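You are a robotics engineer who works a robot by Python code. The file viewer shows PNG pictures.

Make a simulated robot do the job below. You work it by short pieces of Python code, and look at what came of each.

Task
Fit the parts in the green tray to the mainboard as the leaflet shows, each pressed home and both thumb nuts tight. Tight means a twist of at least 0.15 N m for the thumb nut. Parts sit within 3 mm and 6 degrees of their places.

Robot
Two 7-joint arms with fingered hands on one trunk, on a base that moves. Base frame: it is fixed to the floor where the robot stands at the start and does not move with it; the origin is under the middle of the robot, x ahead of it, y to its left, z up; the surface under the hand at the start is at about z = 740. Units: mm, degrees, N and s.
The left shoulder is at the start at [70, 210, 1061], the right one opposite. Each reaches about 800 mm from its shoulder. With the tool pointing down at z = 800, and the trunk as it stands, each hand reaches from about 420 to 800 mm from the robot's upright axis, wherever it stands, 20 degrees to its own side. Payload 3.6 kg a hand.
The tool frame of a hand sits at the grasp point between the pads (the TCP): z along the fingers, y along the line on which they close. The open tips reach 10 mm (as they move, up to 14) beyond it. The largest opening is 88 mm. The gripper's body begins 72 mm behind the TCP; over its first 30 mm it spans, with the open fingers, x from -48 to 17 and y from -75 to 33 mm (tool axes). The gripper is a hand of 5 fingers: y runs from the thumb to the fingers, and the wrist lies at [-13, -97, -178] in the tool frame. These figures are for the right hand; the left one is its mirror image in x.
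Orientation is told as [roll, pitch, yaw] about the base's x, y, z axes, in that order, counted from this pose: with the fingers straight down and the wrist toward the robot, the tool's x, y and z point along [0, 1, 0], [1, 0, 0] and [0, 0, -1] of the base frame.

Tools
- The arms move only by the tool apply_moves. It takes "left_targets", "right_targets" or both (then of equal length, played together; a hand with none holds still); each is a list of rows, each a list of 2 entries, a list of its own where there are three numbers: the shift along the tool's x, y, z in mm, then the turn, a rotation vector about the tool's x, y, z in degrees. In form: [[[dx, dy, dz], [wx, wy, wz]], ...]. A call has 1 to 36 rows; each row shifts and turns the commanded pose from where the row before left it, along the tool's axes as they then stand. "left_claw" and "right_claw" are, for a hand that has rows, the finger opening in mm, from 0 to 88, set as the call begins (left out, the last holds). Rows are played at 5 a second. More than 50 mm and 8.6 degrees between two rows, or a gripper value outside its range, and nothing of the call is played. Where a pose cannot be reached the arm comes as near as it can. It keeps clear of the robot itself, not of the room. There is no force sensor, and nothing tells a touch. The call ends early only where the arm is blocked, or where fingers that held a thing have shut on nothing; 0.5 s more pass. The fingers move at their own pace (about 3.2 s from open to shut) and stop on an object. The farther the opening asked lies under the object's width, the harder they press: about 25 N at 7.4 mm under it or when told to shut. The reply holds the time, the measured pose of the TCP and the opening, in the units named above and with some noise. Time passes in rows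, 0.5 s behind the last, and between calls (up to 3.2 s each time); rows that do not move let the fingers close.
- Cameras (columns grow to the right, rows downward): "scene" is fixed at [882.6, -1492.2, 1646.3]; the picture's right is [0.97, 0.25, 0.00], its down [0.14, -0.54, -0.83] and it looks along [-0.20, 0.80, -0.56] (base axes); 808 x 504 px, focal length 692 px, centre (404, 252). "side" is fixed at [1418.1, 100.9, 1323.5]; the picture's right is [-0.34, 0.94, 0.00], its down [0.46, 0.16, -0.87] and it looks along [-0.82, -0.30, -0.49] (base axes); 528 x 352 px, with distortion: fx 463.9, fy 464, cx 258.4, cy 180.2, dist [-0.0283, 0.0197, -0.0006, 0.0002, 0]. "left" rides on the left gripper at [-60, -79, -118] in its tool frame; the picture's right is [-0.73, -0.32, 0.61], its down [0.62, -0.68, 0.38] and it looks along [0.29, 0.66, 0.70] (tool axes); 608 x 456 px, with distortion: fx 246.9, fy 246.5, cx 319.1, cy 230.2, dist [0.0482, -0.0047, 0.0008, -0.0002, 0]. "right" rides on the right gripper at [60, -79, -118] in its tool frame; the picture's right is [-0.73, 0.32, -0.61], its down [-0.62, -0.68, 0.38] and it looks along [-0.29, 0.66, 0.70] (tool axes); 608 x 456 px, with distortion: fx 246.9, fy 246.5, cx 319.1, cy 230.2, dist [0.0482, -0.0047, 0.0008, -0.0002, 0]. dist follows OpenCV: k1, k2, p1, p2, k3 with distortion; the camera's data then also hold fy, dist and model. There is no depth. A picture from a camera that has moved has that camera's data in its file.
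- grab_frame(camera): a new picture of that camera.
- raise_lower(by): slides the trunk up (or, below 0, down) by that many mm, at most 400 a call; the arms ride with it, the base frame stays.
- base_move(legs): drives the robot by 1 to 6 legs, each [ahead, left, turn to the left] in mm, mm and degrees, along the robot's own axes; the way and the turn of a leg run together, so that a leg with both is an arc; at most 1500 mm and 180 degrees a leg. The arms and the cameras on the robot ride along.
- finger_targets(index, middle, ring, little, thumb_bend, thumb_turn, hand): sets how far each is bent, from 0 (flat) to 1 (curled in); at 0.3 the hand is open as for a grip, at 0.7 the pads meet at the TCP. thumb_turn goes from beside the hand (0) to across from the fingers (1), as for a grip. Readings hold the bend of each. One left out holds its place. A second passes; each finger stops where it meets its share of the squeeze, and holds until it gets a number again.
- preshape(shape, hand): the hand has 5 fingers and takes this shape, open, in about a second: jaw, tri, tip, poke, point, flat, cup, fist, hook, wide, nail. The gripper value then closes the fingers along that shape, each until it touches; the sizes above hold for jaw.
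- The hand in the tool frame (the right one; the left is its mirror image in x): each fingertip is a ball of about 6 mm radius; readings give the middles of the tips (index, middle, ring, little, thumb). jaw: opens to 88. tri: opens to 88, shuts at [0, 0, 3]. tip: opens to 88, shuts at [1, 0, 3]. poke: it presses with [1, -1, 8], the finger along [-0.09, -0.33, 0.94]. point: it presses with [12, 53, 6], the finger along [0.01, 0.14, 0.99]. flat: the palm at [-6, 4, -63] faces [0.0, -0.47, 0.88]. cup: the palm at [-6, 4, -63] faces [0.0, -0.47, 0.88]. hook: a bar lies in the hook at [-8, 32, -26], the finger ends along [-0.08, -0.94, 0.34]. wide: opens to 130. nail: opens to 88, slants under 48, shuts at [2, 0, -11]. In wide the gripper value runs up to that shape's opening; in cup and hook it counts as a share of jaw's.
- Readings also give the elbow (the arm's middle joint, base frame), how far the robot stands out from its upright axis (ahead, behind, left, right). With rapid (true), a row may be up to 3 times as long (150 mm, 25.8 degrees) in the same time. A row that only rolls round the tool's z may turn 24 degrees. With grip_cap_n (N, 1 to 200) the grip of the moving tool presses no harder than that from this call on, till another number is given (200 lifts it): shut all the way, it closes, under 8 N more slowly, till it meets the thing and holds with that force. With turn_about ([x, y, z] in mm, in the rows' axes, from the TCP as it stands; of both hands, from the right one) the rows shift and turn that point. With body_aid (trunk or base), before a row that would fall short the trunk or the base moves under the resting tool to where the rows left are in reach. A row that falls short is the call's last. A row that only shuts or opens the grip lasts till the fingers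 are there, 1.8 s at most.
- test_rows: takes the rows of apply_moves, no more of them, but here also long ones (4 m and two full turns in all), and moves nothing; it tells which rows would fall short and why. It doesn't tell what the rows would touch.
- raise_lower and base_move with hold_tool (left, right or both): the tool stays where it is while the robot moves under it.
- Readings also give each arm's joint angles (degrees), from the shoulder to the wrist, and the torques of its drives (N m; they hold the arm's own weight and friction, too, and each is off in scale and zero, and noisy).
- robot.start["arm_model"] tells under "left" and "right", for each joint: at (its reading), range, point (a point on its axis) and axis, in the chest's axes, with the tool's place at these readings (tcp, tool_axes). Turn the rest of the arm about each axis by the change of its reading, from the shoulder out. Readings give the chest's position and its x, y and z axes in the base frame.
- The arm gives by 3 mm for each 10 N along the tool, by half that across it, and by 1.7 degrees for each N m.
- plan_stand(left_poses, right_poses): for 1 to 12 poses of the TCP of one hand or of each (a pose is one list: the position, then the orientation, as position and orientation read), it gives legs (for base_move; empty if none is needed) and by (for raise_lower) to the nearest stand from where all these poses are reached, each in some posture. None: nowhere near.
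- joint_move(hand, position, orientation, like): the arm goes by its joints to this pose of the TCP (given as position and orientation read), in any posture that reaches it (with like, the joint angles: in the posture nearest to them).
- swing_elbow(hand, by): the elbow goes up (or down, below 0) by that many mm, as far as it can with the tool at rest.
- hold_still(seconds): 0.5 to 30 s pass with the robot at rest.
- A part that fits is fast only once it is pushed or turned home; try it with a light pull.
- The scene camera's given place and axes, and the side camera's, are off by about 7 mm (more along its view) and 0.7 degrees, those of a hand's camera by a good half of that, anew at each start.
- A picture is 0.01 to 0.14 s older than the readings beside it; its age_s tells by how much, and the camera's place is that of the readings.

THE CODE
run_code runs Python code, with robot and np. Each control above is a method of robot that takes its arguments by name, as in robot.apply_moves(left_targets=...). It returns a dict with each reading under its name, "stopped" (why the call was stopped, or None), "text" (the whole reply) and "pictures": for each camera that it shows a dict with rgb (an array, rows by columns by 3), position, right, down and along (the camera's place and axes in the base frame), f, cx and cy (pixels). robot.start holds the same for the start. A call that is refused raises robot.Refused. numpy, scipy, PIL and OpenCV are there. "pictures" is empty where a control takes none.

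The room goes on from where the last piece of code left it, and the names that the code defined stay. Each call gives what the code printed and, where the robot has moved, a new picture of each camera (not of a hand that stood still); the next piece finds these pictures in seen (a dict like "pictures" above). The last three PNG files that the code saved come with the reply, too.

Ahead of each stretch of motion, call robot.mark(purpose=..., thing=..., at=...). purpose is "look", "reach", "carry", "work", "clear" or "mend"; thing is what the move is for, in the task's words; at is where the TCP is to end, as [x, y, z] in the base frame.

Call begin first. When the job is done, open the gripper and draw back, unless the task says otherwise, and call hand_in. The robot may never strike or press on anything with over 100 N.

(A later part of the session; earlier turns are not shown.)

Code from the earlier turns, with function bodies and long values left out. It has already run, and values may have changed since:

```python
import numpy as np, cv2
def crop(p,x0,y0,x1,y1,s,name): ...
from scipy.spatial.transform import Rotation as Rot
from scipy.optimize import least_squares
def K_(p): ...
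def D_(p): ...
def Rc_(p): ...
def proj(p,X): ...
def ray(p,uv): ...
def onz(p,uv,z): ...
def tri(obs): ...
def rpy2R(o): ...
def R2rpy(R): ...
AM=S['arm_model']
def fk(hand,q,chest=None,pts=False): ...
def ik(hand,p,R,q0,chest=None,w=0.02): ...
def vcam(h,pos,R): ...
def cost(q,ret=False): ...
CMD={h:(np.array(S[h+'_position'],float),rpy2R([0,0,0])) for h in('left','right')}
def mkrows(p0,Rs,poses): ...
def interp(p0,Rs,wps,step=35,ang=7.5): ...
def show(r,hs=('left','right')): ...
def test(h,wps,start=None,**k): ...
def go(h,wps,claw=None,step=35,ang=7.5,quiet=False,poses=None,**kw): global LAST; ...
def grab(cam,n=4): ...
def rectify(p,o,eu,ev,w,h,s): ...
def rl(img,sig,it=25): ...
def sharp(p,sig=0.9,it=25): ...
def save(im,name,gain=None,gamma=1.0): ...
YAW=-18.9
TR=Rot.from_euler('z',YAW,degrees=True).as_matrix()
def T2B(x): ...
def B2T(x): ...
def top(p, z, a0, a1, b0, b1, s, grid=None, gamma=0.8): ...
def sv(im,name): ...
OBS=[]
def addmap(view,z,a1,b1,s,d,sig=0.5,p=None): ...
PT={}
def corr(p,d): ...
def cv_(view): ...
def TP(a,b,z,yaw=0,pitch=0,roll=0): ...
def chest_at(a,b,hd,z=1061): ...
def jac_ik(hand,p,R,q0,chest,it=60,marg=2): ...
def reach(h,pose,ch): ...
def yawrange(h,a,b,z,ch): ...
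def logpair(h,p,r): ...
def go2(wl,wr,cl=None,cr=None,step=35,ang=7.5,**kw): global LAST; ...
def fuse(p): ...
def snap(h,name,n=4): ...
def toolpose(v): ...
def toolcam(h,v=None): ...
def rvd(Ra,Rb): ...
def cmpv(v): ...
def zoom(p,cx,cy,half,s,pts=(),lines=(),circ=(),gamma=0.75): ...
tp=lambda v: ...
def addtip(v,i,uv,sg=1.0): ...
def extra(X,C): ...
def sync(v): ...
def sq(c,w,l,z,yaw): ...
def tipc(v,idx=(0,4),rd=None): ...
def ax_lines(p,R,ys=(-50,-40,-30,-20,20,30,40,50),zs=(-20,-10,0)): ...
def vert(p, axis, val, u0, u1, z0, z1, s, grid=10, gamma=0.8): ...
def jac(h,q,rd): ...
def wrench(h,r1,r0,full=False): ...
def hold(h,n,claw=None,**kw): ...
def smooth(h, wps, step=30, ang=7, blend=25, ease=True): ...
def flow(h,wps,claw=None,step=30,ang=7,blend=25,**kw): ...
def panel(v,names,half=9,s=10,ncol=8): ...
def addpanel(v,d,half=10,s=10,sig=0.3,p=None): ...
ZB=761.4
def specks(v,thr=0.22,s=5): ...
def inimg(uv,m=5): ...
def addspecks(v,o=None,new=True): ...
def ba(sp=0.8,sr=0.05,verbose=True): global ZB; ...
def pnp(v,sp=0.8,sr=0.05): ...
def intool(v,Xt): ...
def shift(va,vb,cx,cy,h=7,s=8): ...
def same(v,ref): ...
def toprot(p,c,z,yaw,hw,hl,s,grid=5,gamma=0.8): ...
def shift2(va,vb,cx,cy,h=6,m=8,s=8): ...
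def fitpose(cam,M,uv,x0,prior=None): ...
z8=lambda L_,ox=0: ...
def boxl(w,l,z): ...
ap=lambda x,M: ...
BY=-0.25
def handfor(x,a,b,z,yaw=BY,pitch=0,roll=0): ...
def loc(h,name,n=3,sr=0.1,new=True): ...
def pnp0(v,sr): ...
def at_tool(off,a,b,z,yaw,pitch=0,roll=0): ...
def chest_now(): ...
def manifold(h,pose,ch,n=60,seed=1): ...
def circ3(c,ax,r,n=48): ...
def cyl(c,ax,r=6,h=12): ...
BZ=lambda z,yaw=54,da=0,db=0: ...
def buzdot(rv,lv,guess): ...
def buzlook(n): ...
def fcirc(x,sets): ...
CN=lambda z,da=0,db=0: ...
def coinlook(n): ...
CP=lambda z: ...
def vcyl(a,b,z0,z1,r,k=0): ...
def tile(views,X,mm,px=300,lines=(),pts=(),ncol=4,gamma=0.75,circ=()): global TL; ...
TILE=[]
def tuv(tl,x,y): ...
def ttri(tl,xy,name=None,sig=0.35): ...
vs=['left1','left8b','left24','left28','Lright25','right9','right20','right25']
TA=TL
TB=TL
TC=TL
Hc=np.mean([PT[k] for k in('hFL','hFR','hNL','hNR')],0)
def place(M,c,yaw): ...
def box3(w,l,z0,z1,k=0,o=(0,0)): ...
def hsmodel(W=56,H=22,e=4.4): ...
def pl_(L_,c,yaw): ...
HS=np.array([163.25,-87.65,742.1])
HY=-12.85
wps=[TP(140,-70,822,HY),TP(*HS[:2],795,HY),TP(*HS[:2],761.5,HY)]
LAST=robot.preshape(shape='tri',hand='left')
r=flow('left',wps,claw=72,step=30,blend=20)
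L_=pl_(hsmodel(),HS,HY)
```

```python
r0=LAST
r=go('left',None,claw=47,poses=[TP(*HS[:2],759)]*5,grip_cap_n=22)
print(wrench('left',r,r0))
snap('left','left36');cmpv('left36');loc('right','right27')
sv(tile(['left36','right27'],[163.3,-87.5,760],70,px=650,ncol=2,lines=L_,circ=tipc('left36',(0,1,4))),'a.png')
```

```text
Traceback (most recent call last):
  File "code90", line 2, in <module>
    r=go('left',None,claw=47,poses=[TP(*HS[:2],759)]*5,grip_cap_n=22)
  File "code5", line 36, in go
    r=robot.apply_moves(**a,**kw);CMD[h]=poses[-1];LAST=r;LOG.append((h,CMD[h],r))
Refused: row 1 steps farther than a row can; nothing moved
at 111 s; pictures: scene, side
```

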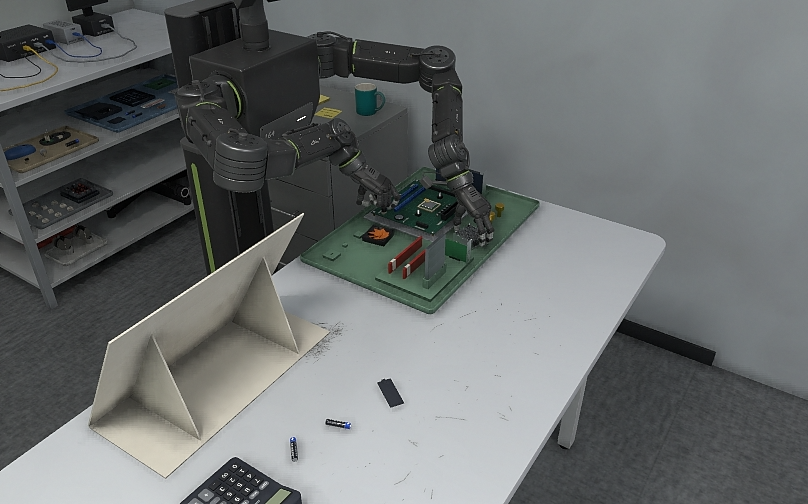

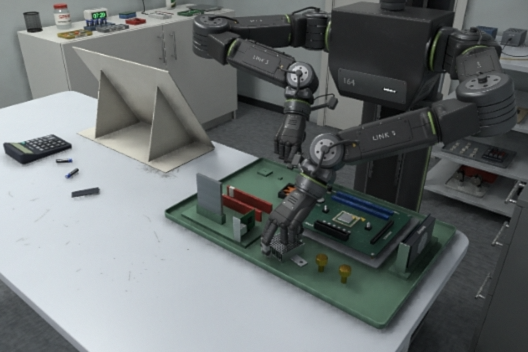

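```python
r0=LAST
r=go('left',None,claw=47,poses=[TP(*HS[:2],759,HY)]*6,grip_cap_n=22)
print(wrench('left',r,r0))
snap('left','left36');cmpv('left36');loc('right','right27')
sv(tile(['left36','right27'],[163.3,-87.5,760],70,px=650,ncol=2,lines=L_,circ=tipc('left36',(0,1,4))),'a.png')
```

```text
t 113.2 stopped None
left pos [696.1, -101.2, 759.3] ori [0.0, -0.3, -32.1] gap 51.7 | cmd [ 696.1 -100.8  759. ] [  0.    0.  -31.7]
   q [88.3, 27.9, -109.6, 87.3, 53.1, -48.0, 66.0] tau [16.14, -0.57, 5.33, 0.12, -0.23, 0.31, -0.09]
   tips [[-6.8, 33.1, 3.1], [6.7, 33.3, 2.6], [20.8, -6.3, -54.0], [29.9, -6.2, -59.0], [-0.1, -32.7, 2.3]]
[0.8  0.43 1.48]
left36 tool(T) [163.91 -88.39 759.13] read [-0.49  0.38  0.17] [-0.02 -0.13 -0.05] cam [ 0.91 -0.7  -0.31] [0.02 0.13 0.05] cmd [-0.66  0.74 -0.13] [0.05 0.16 0.3 ]
right27 pnp n 35 rms px 0.09
right27 tool(T) [ -27.65 -197.38  825.15] read [-1.26 -0.35 -0.15] [-0.05  0.02 -0.17] cam [ 0.46 -2.    0.38] [ 0.05 -0.01  0.02] cmd [-0.35  0.38 -0.15] [ 0.11 -0.13 -0.27]
at 113 s; pictures: scene, left, side, a.png
```

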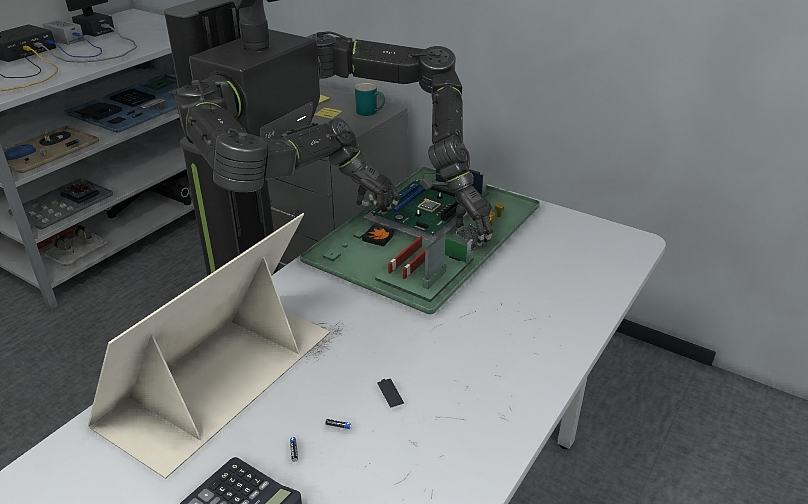

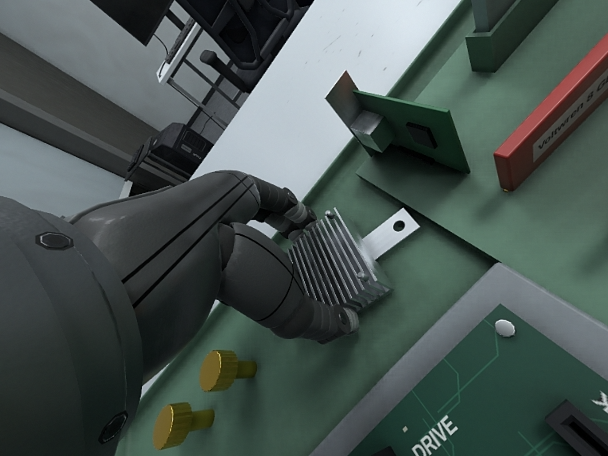

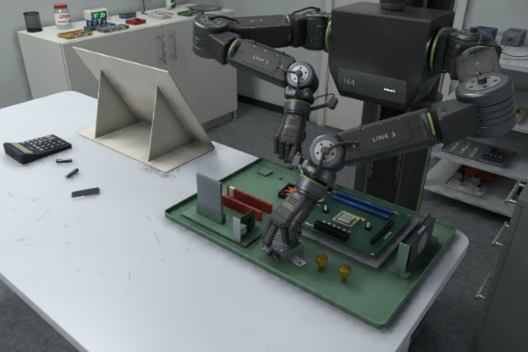

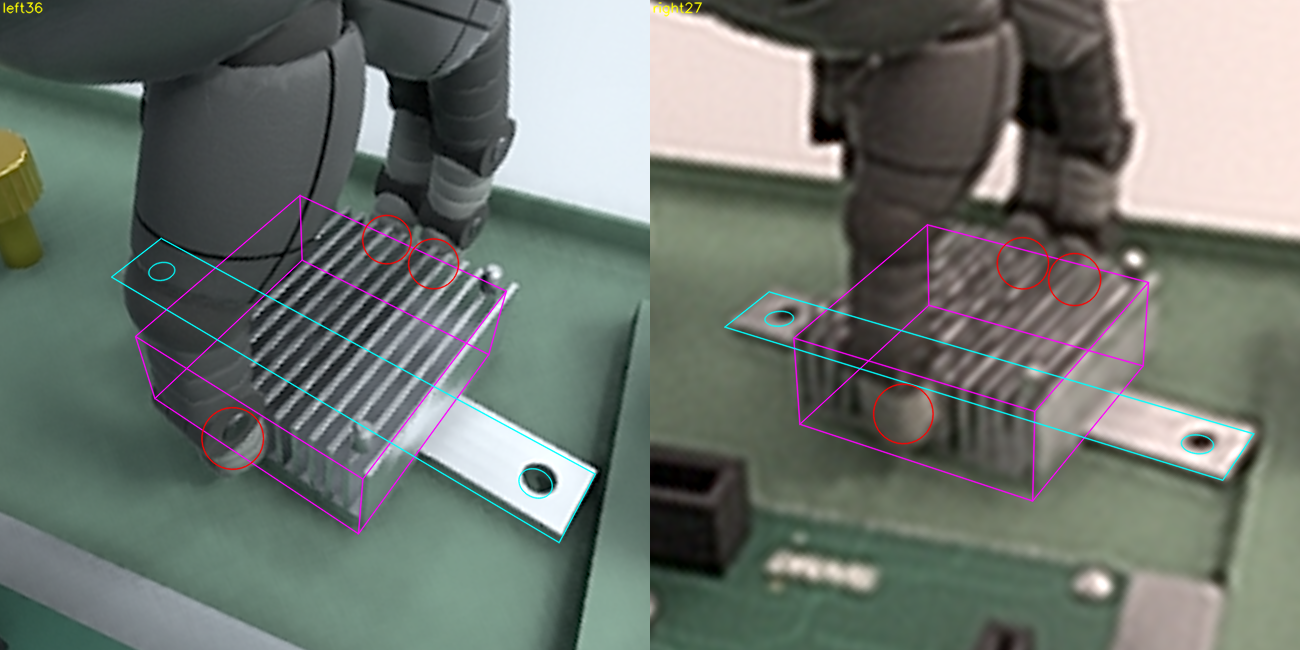

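```python
SC=np.array([13.67,-30.57]);SY=-0.31
wps=[TP(*HS[:2],805,HY),TP(120,-72,820,-9),TP(*SC,820,SY),TP(*SC,800,SY)]
robot.mark(purpose='carry',thing='heat sink',at=TP(*SC,785,SY)[0].round(0).tolist())
r=flow('left',wps,step=24,blend=16)
loc('left','left37');loc('right','right28')
L_=pl_(hsmodel(),[*SC,783],SY)
sv(tile(['left37','right28'],[*SC,790],70,px=700,ncol=2,lines=L_,circ=tipc('left37',(0,1,4))),'a.png')
sv(tile(['left37','right28'],[*SC,790],70,px=700,ncol=2),'b.png');TA=TL
```

```text
t 116.3 stopped None
left pos [572.7, 1.7, 800.1] ori [0.0, 0.1, -19.7] gap 49.8 | cmd [573.    1.7 800. ] [  0.    0.  -19.2]
   q [94.0, 47.8, -111.8, 129.3, 41.2, -72.1, 93.3] tau [12.93, -1.61, 5.53, 0.2, -0.59, 0.01, -0.13]
   tips [[-6.8, 33.1, 3.1], [8.6, 33.0, 3.6], [20.7, -3.1, -54.9], [31.0, -4.2, -59.3], [-1.1, -33.1, 3.4]]
left37 pnp n 25 rms px 0.05
left37 tool(T) [ 13.17 -30.41 799.95] read [ 0.17 -0.22  0.15] [ 0.   -0.03 -0.1 ] cam [-0.33 -0.24 -0.86] [-0.04  0.04 -0.06] cmd [ 0.5  -0.16  0.05] [-0.   -0.13  0.39]
right28 pnp n 26 rms px 0.08
right28 tool(T) [ -27.53 -197.13  825.09] read [-1.36 -0.37 -0.09] [-0.05 -0.01 -0.18] cam [ 0.36 -2.05  0.44] [ 0.04 -0.03  0.01] cmd [-0.47  0.13 -0.09] [ 0.11 -0.16 -0.28]
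at 116 s; pictures: scene, left, side, a.png, b.png
```

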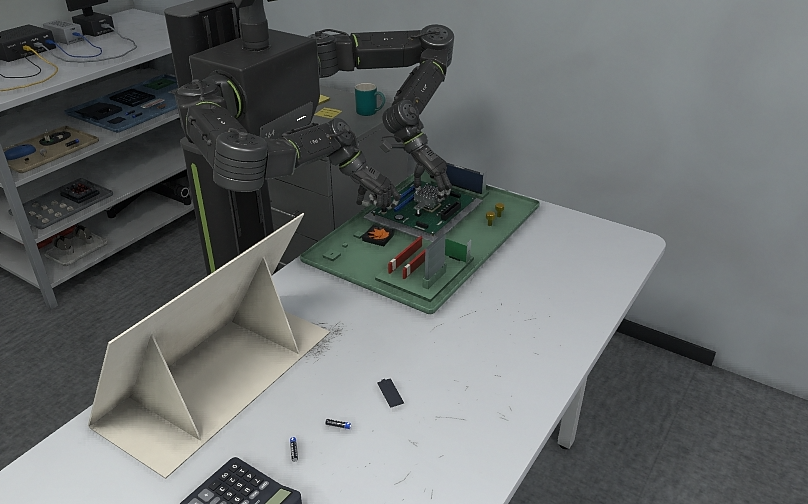

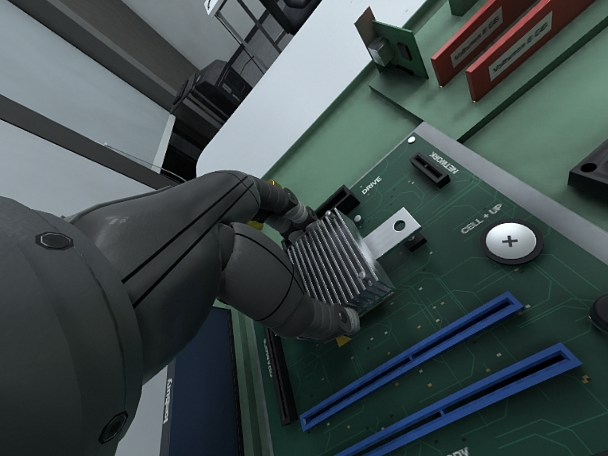

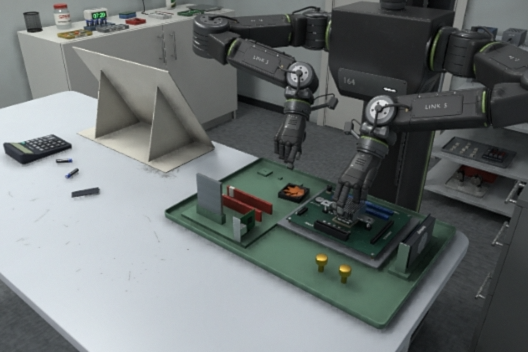

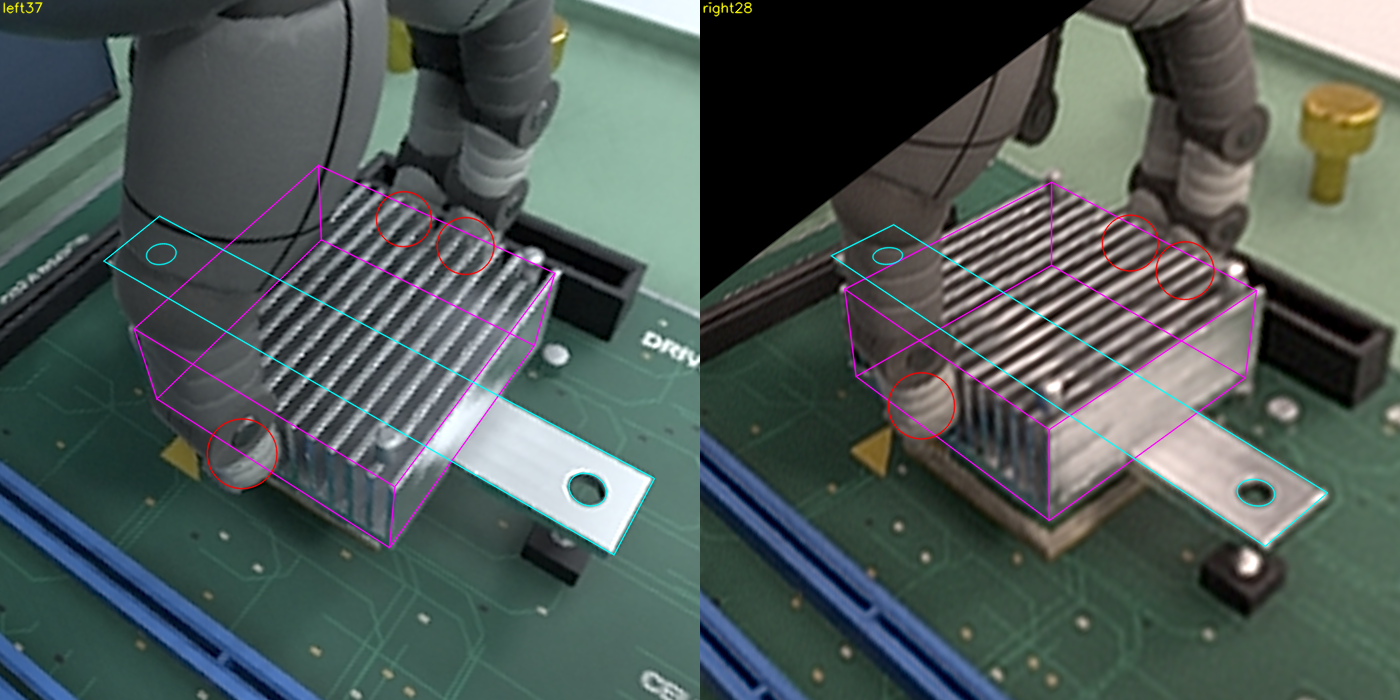

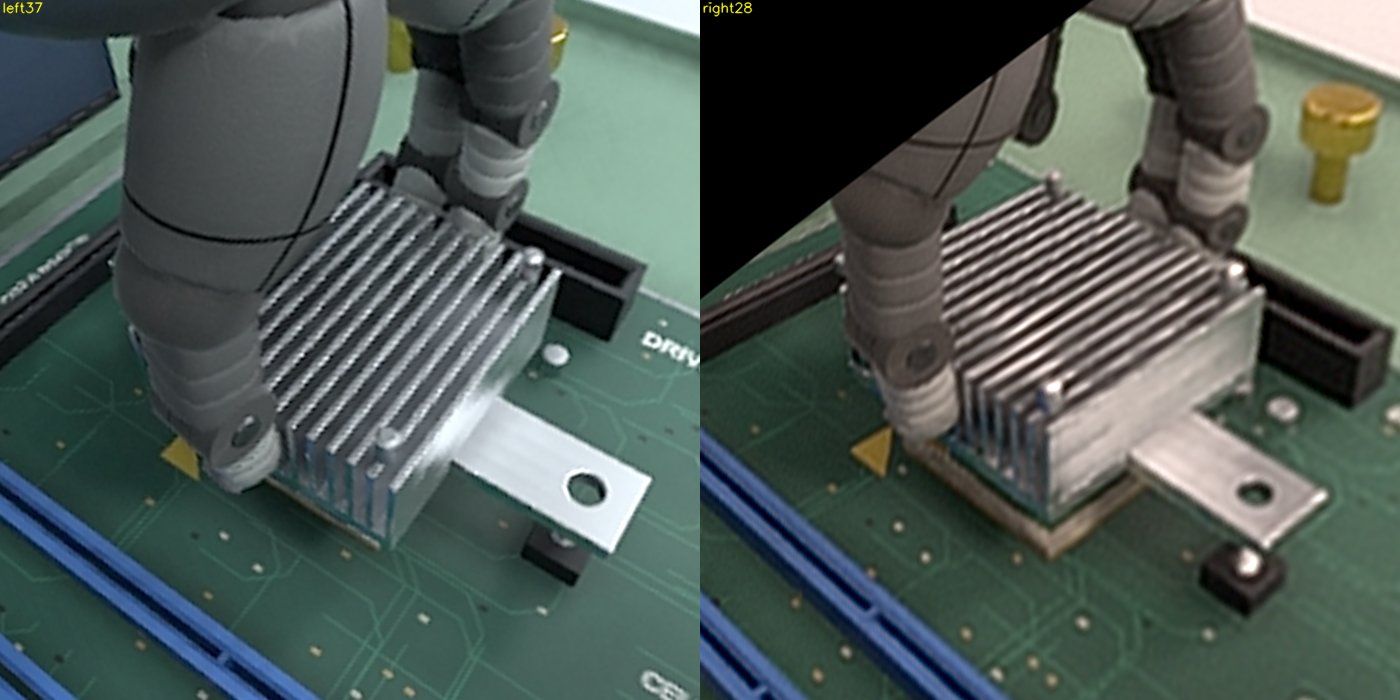

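```python
def P6(x): return Rot.from_euler('xyz',x[3:],degrees=True).as_matrix(),np.array(x[:3],float)
def pl6(L_,x):
    R,c=P6(x);return [(T2B(np.array(M,float)@R.T+c),k) for M,k in L_]
def pt6(M,x):
    R,c=P6(x);return np.array(M,float)@R.T+c
def fit6(tl,obs,x0,prior=None):
    ob=[(np.array(M,float),)+tuv(tl,*xy)[1:] for M,xy in obs]
    def f(x):
        e=np.ravel([proj(c,T2B(pt6(M,x)))[0]-uv for M,c,uv in ob])/0.35
        return e if prior is None else np.r_[e,(x-x0)/np.array(prior)]
    r=least_squares(f,np.array(x0,float));print('pose',r.x.round(2),'+-',np.sqrt(np.diag(np.linalg.inv(r.jac.T@r.jac))).round(2),'res px',(np.abs(r.fun[:2*len(ob)]).reshape(-1,2).max(1)*0.35).round(1));return r.x
def handto(v,x,xg):
    # hand pose that brings the held part from pose x (seen in view v) to pose xg
    p,R=toolpose(v);R1,c1=P6(x);R2,c2=P6(xg);D=TR@R2@R1.T@TR.T
    return T2B(c2)+D@(p-T2B(c1)),D@R
e=4.2
xh=fit6(TA,[([0,-52,e],(586,487)),([9,-61,e],(651,479)),([-9,-61,e],(611,551)),([-24,-24,27.2],(390,434)),([24,-24,27.2],(533,257)),([28,-28,22],(561,270)),([-28,-28,22],(394,489)),
 ([0,-52,e],(1254,492)),([9,-61,e],(1328,494)),([-24,-24,27.2],(1052,387)),([24,-24,27.2],(1233,268)),([24,24,27.2],(1052,179)),([28,-28,22],(1263,289)),([-28,-28,22],(1049,428))],[*SC,783,0,0,SY])
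print(pt6([[0,52,2],[0,-52,2]],xh))
sv(tile(['left37','right28'],[*SC,790],70,px=700,ncol=2,lines=pl6(hsmodel(e=4.2),xh)),'a.png')
```

```text
pose [ 15.11 -30.35 782.15   0.09  -0.67  -0.89] +- [0.23 0.11 0.23 0.22 0.25 0.15] res px [0.3 0.8 0.7 0.7 0.1 1.5 1.3 0.6 0.  0.6 0.3 1.5 1.  0.9]
[[ 15.89  21.64 784.23]
 [ 14.28 -82.35 784.07]]
at 116 s; pictures: a.png
```

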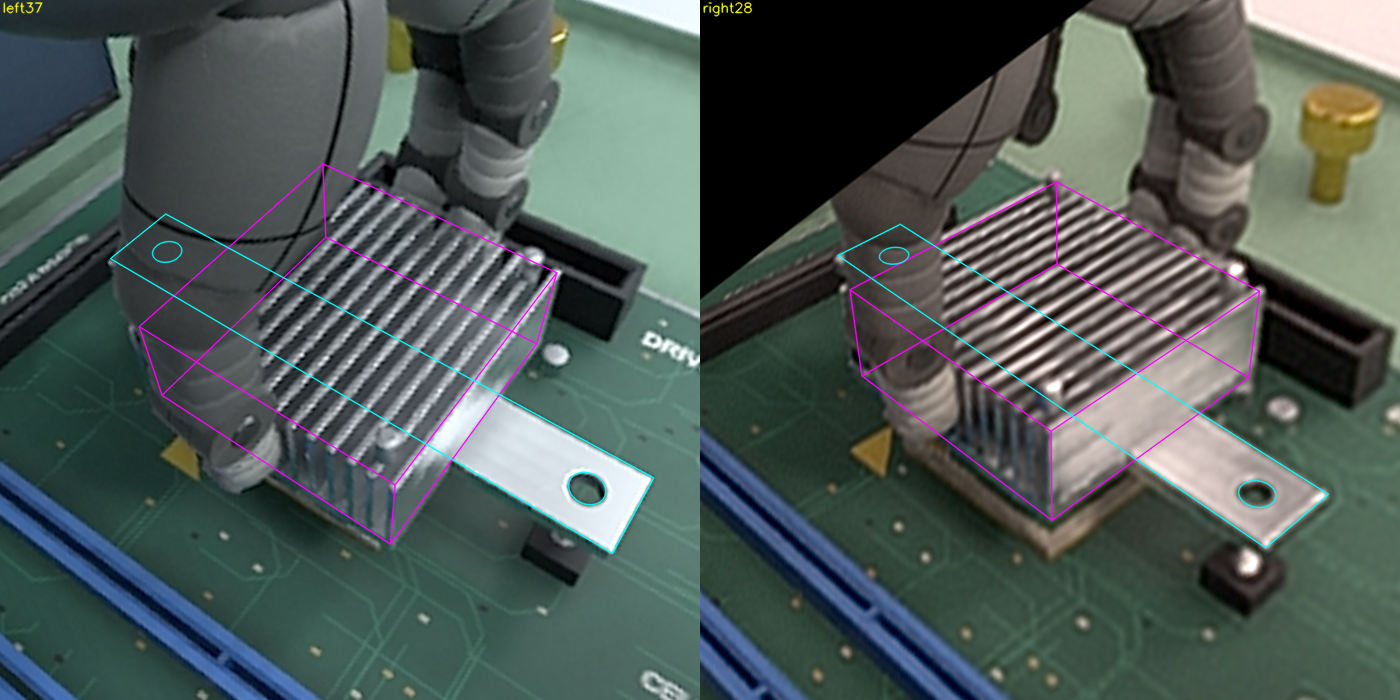

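```python
ims=[];TS=[]
for M in ([-9,61,4.2],[0,-54,4.2],[-24,-24,27],[24,-24,27]):
    ims.append(tile(['left37','right28'],pt6(M,xh),14,px=340,ncol=2,pts=[T2B(pt6(m,xh)) for m in([-9,61,4.2],[0,-52,4.2],[9,-61,4.2],[-9,-61,4.2],[-24,-24,27.2],[24,-24,27.2])]));TS.append(TL)
sv(np.vstack([np.hstack(ims[:2]),np.hstack(ims[2:])]),'a.png')
```

```text
at 116 s; pictures: a.png
```

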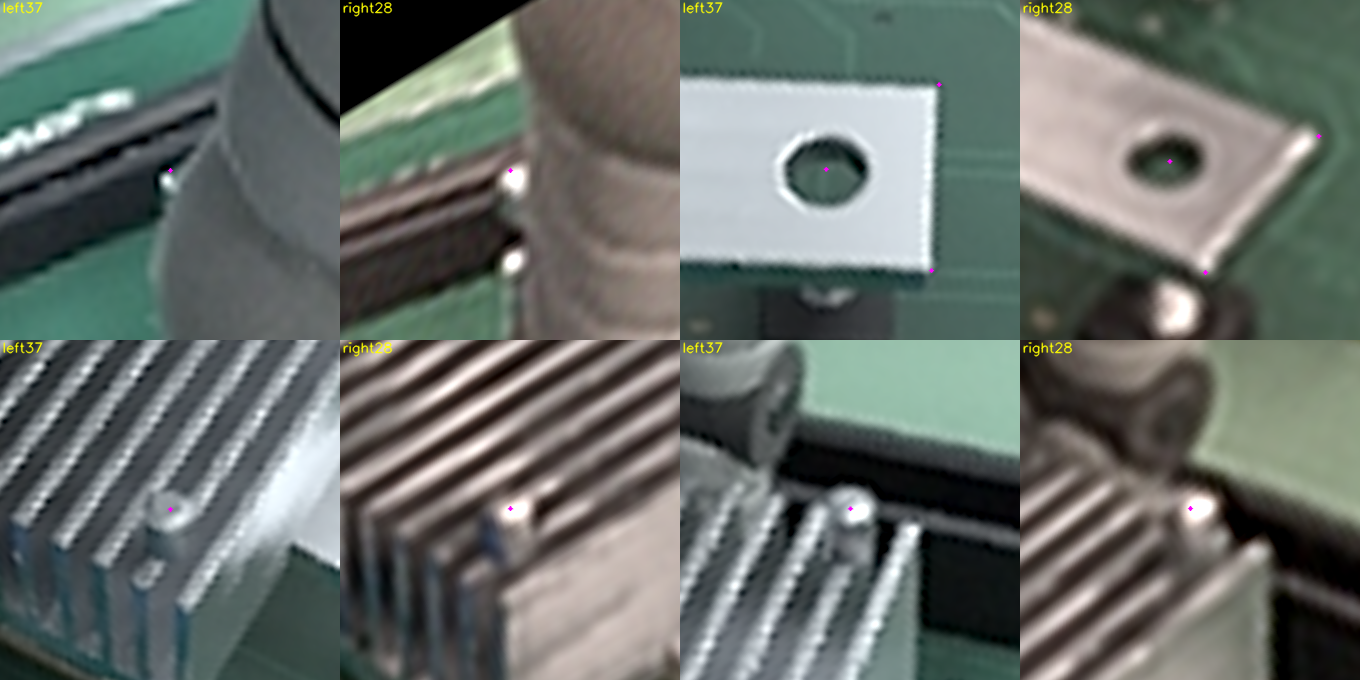

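```python
def fit6m(obs,x0,prior=None):
    ob=[(np.array(M,float),)+tuv(tl,*xy)[1:] for tl,M,xy in obs]
    def f(x):
        e=np.ravel([proj(c,T2B(pt6(M,x)))[0]-uv for M,c,uv in ob])/0.35
        return e if prior is None else np.r_[e,(x-x0)/np.array(prior)]
    r=least_squares(f,np.array(x0,float));print('pose',r.x.round(2),'+-',np.sqrt(np.diag(np.linalg.inv(r.jac.T@r.jac))).round(2),'res px',(np.abs(r.fun[:2*len(ob)]).reshape(-1,2).max(1)*0.35).round(1));return r.x
xh=fit6m([(TS[0],[-9,61,4.2],(158,178)),(TS[0],[-9,61,4.2],(501,177)),(TS[1],[0,-52,4.2],(145,172)),(TS[1],[0,-52,4.2],(486,160)),(TS[1],[9,-61,4.2],(258,86)),(TS[1],[-9,-61,4.2],(251,268)),(TS[1],[9,-61,4.2],(640,133)),(TS[1],[-9,-61,4.2],(527,274)),
 (TS[2],[-24,-24,27.2],(170,173)),(TS[2],[-24,-24,27.2],(507,174)),(TS[3],[24,-24,27.2],(172,166)),(TS[3],[24,-24,27.2],(512,170)),(TA,[24,24,27.2],(1052,179))],xh)
print(pt6([[0,52,2],[0,-52,2]],xh))
sync('left37');r0=LAST
g=lambda z:handto('left37',xh,[*SC,z,0,0,SY])
print(B2T(g(768.3)[0]),R2rpy(g(768.3)[1]))
r=go('left',None,poses=[g(781),g(779.5),g(778),g(776),g(774),g(772),g(770.5)])
print(wrench('left',r,r0))
loc('left','left38');loc('right','right29')
sv(tile(['left38','right29'],[*SC,778],70,px=700,ncol=2,lines=pl6(hsmodel(e=4.2),[*SC,770.5,0,0,SY])),'a.png')
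```

```text
pose [ 14.62 -30.39 781.92  -0.05  -0.53  -0.41] +- [0.15 0.1  0.17 0.13 0.25 0.1 ] res px [0.3 0.1 0.3 0.4 0.2 0.4 0.3 0.1 0.1 0.5 1.  0.6 0.5]
[[ 14.97  21.61 783.88]
 [ 14.23 -82.39 783.97]]
[ 12.39 -30.61 786.34] [  0.04   0.66 -19.5 ]
t 118.3 stopped None
left pos [572.0, 1.7, 789.4] ori [0.0, 0.2, -19.7] gap 51.9 | cmd [571.8   2.  788.5] [  0.    0.7 -19.5]
   q [92.4, 47.4, -112.3, 128.7, 39.3, -71.6, 93.9] tau [13.0, -0.85, 5.44, 0.67, -0.72, 0.1, -0.12]
   tips [[-6.6, 32.3, 3.8], [8.5, 33.5, 4.6], [20.7, -3.1, -54.9], [31.0, -4.2, -59.3], [-1.1, -33.1, 3.4]]
[-0.04  0.35 -0.44]
left38 pnp n 24 rms px 0.06
left38 tool(T) [ 12.98 -30.49 788.88] read [-0.3  -0.37  0.52] [-0.01  0.   -0.11] cam [ 0.68 -0.87 -0.79] [-0.07  0.02 -0.03] cmd [-0.59 -0.11 -0.34] [0.04 0.46 0.1 ]
right29 pnp n 26 rms px 0.09
right29 tool(T) [ -27.56 -197.09  825.07] read [-1.36 -0.32 -0.07] [-0.05 -0.   -0.18] cam [ 0.39 -2.09  0.46] [ 0.04 -0.03  0.01] cmd [-0.44  0.09 -0.07] [ 0.11 -0.16 -0.28]
at 118 s; pictures: scene, left, side, a.png
```

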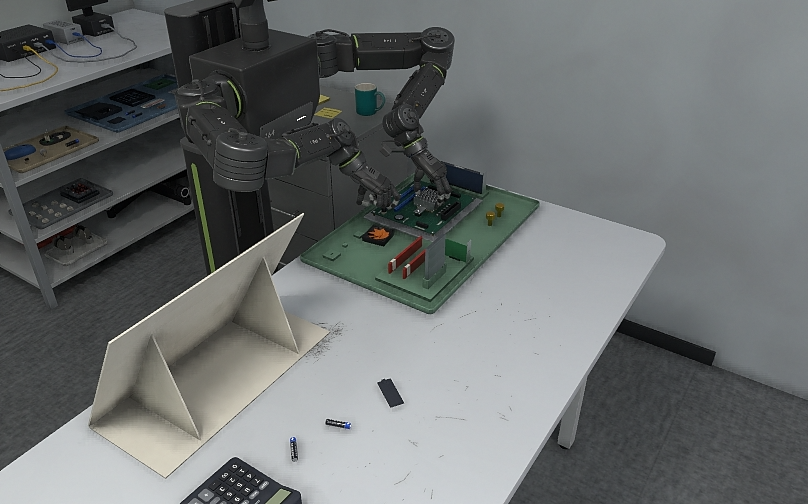

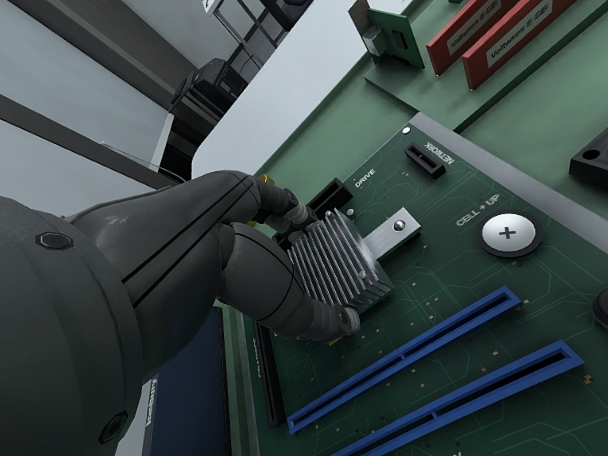

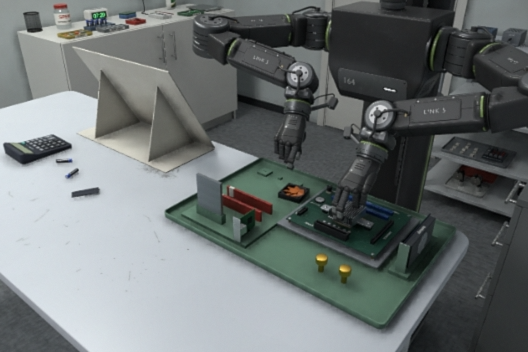

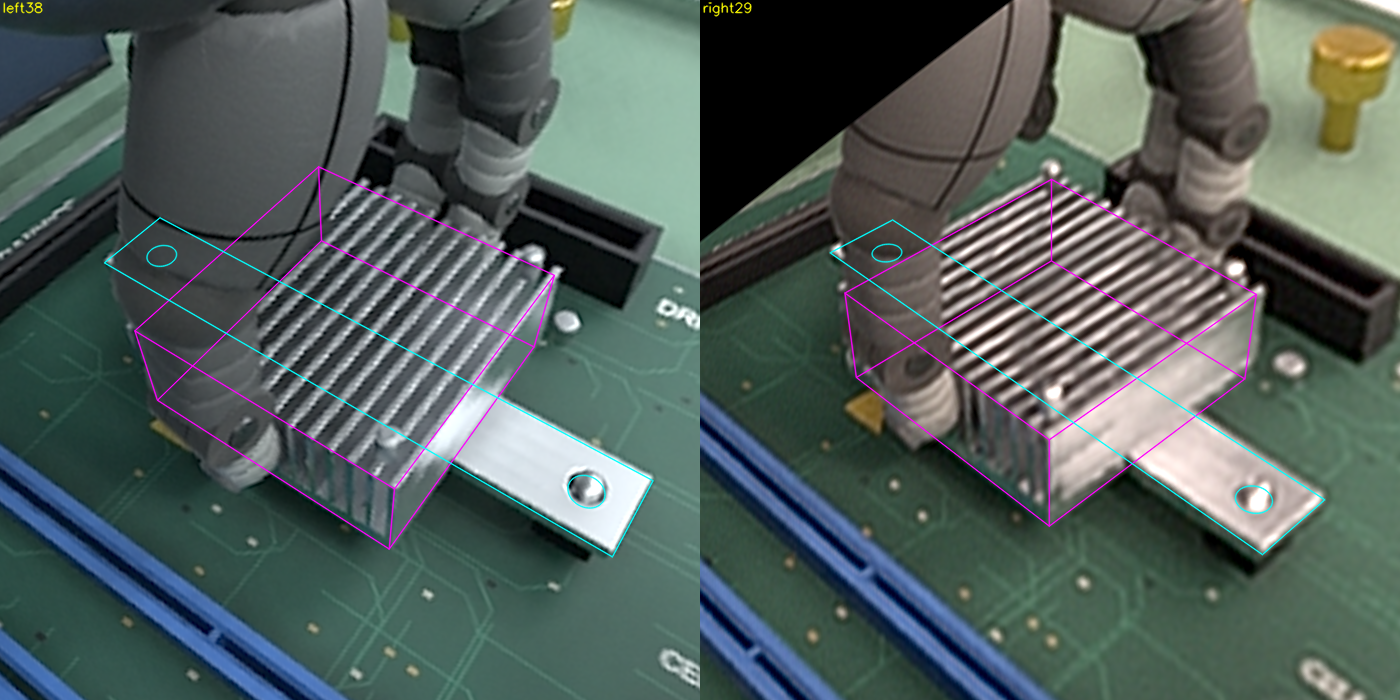

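```python
robot.mark(purpose='work',thing='heat sink',at=g(768.3)[0].round(0).tolist())
r1=LAST
r=go('left',None,poses=[g(768.5),g(766.5),g(764.5),g(762.5),g(762)])
print(wrench('left',r,r0),wrench('left',r,r1))
loc('left','left39');loc('right','right30')
sv(tile(['left39','right30'],[*SC,778],70,px=700,ncol=2,lines=pl6(hsmodel(W=57,e=4.2),[*SC,768.3,0,0,SY])),'a.png')
```

```text
t 119.9 stopped None
left pos [570.9, 2.3, 785.2] ori [0.0, -0.1, -19.4] gap 51.1 | cmd [571.8   2.  780. ] [  0.    0.7 -19.5]
   q [91.5, 47.1, -112.3, 128.1, 38.3, -71.4, 94.2] tau [8.51, -1.79, 2.91, 0.34, 0.48, 0.35, -0.14]
   tips [[-8.0, 31.9, 3.1], [9.1, 33.1, 2.6], [20.7, -3.1, -54.9], [31.0, -4.2, -59.3], [-0.4, -32.9, 1.9]]
[1.05 1.67 9.3 ] [1.08 1.32 9.75]
left39 pnp n 25 rms px 0.12
left39 tool(T) [ 12.97 -31.24 784.34] read [-1.53  0.59  0.86] [-0.02 -0.05  0.15] cam [ 0.02 -0.33 -0.19] [-0.02  0.09 -0.1 ] cmd [-0.58  0.63 -4.29] [0.03 0.71 0.05]
right30 pnp n 23 rms px 0.08
right30 tool(T) [ -28.11 -197.09  825.13] read [-1.34 -0.29 -0.03] [-0.04 -0.06 -0.18] cam [ 0.41 -1.96  0.49] [ 0.01 -0.02  0.01] cmd [ 0.11  0.09 -0.13] [ 0.09 -0.11 -0.28]
at 120 s; pictures: scene, left, side, a.png
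```

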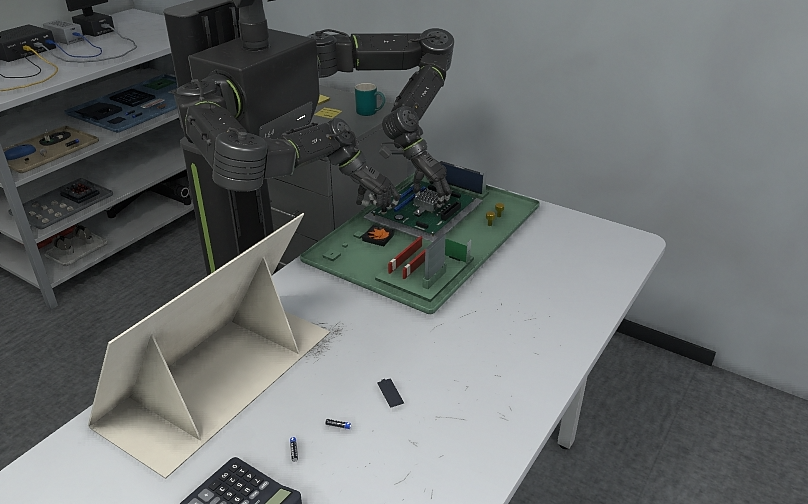

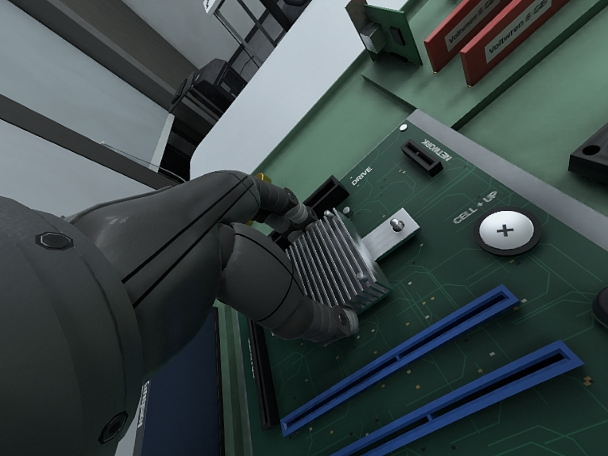

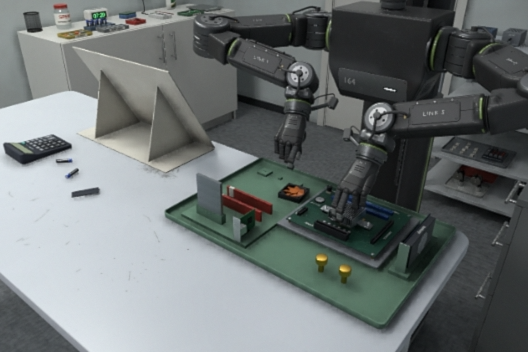

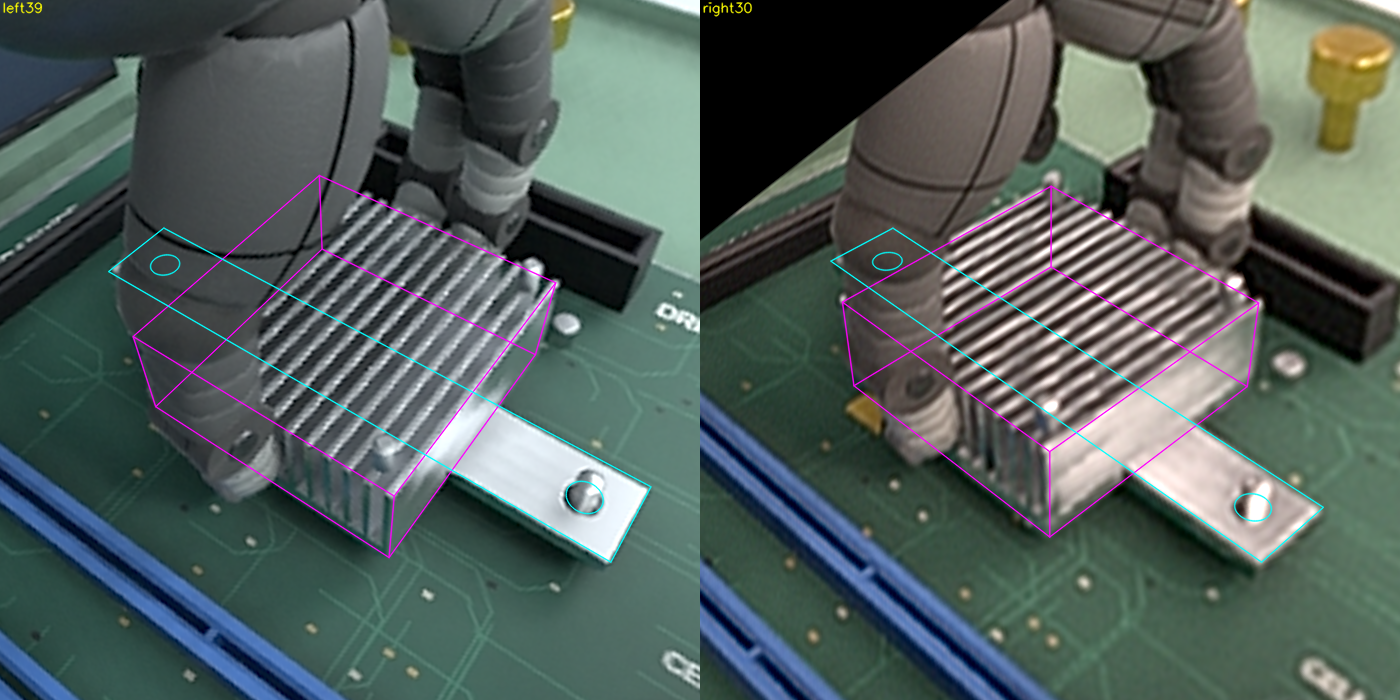

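```python
print(AM['left']['range'],AM['right']['range'])
print([ (k,v) for k,v in LAST.items() if 'allow' in k])
SL=np.array([13.95,21.45]);SR=np.array([13.38,-82.6])
def tst(h,wps,step=200,ang=25):
    p,R=CMD[h];poses=interp(p,R,wps,step=step,ang=ang)
    r=robot.test_rows(**{h+'_targets':mkrows(p,R,poses)});t=r['text'].split('\n')
    print(len(poses),'rows:',' / '.join(x for x in t if 'fingertips' not in x)[:700]);return poses
for y0 in (20,40,60,80):
    print('start yaw',y0)
    ps=tst('left',[TP(*SC,830,0),TP(169,4,810,min(y0,20)),TP(169,4,772,min(y0,20)),TP(169,4,830,min(y0,20)),TP(*SL,815,y0)]+[TP(*SL,808,y) for y in np.linspace(y0,-160,4)])
    print([int(round(R2rpy(R)[2]-YAW)) for p,R in ps])
```

```text
[[-66.0, 170.0], [-23.0, 147.0], [-147.0, 147.0], [2.0, 144.0], [-164.0, 164.0], [-81.0, 81.0], [-172.0, 172.0]] [[-66.0, 170.0], [-23.0, 147.0], [-147.0, 147.0], [2.0, 144.0], [-164.0, 164.0], [-81.0, 81.0], [-172.0, 172.0]]
[("left joints allow a turn about the tool's z of", [50.0, -110.0])]
start yaw 20
15 rows: every row is in reach
[0, 20, 20, 20, 20, 20, 0, -20, -40, -60, -80, -100, -120, -140, -160]
start yaw 40
15 rows: every row is in reach
[0, 20, 20, 20, 40, 40, 18, -4, -27, -49, -71, -93, -116, -138, -160]
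start yaw 60
16 rows: every row is in reach
[0, 20, 20, 20, 40, 60, 60, 36, 11, -13, -38, -62, -87, -111, -136, -160]
start yaw 80
20 rows: every row is in reach
[0, 20, 20, 20, 40, 60, 80, 80, 60, 40, 20, 0, -20, -40, -60, -80, -100, -120, -140, -160]
at 120 s; pictures: scene, side
```

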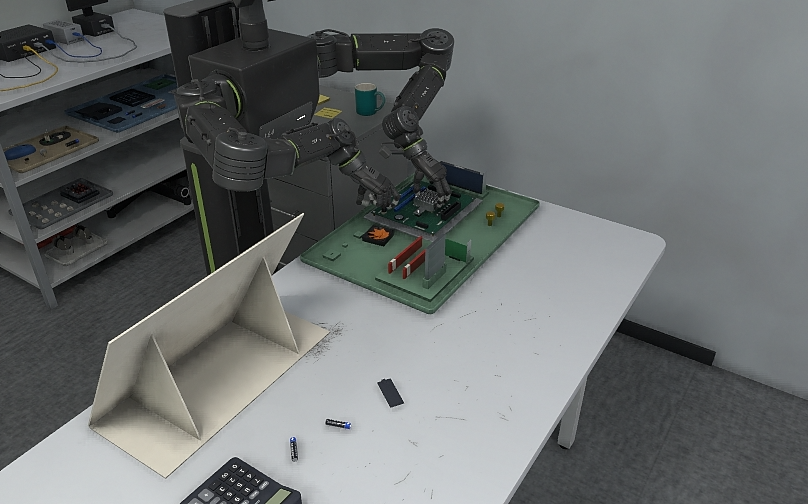

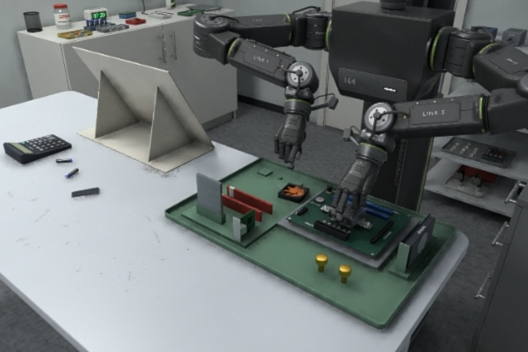

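```python
robot.mark(purpose='clear',thing='heat sink',at=TP(*SC,815,0)[0].round(0).tolist())
r=go('left',None,claw=66,poses=[g(766.5),g(767),g(771),g(783),g(797)],grip_cap_n=200,quiet=True)
loc('left','left40');sync('left40');loc('right','right31')
N1=np.array([169.0,53.7]);N2=np.array([168.9,3.9])
NO=np.array([0,1.0,0])
wps=[at_tool(NO,60,-5,826,8),at_tool(NO,*N1,815,30),at_tool(NO,*N1,772.5,30)]
robot.mark(purpose='reach',thing='thumb nut',at=wps[-1][0].round(0).tolist())
r=flow('left',wps,claw=38,step=26,blend=16)
snap('left','left41');cmpv('left41');loc('right','right32')
def nutmodel(): return [(circ3([0,0,z],[0,0,1],r_),k) for z,r_,k in((0,5,1),(20,11.2,0),(32.6,11.2,0))]
L_=pl6(nutmodel(),[*N1,742.1,0,0,0])
sv(tile(['left41','right32'],[*N1,762],36,px=500,ncol=2,lines=L_,circ=tipc('left41',(0,1,4))),'a.png')
sv(tile(['left40','right32'],[*SC,778],70,px=700,ncol=2,lines=pl6(hsmodel(W=57,e=4.2),[*SC,768.3,0,0,SY])),'b.png')
```

```text
left40 pnp n 23 rms px 0.05
left40 tool(T) [ 12.47 -30.99 814.89] read [1.5  1.   0.11] [ 0.01 -0.05  0.  ] cam [ 0.3   1.11 -1.06] [ 0.08  0.06 -0.12] cmd [-0.08  0.39  0.15] [0.06 0.51 0.1 ]
right31 pnp n 24 rms px 0.07
right31 tool(T) [ -27.61 -197.18  824.94] read [-1.27 -0.33 -0.04] [-0.08 -0.03 -0.17] cam [ 0.51 -1.98  0.57] [ 0.   -0.03  0.02] cmd [-0.39  0.18  0.06] [ 0.09 -0.18 -0.27]
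t 124.3 stopped None
left pos [745.7, 33.3, 772.0] ori [0.2, 0.2, 11.2] gap 36.3 | cmd [746.3  30.9 772.5] [ 0.   0.  11.1]
   q [92.8, 37.1, -113.2, 89.7, 52.8, -68.0, 96.6] tau [16.34, -1.43, 5.5, -0.77, -0.66, 0.05, -0.07]
   tips [[-6.5, 25.4, 4.1], [7.2, 24.7, 3.1], [21.5, -5.9, -45.9], [31.0, -7.5, -51.6], [0.6, -26.7, 2.4]]
left41 tool(T) [167.07  54.67 771.98] read [-0.29  0.63  0.02] [ 0.04 -0.06  0.06] cam [ 0.54 -1.18 -0.04] [-0.04  0.06 -0.06] cmd [ 1.07 -1.47  0.52] [-0.03 -0.33 -0.04]
right32 pnp n 26 rms px 0.09
right32 tool(T) [ -27.61 -197.13  825.09] read [-1.37 -0.41  0.01] [-0.08 -0.   -0.17] cam [ 0.35 -2.07  0.54] [ 0.01 -0.03  0.01] cmd [-0.39  0.13 -0.09] [ 0.09 -0.16 -0.27]
at 124 s; pictures: scene, left, side, a.png, b.png
```

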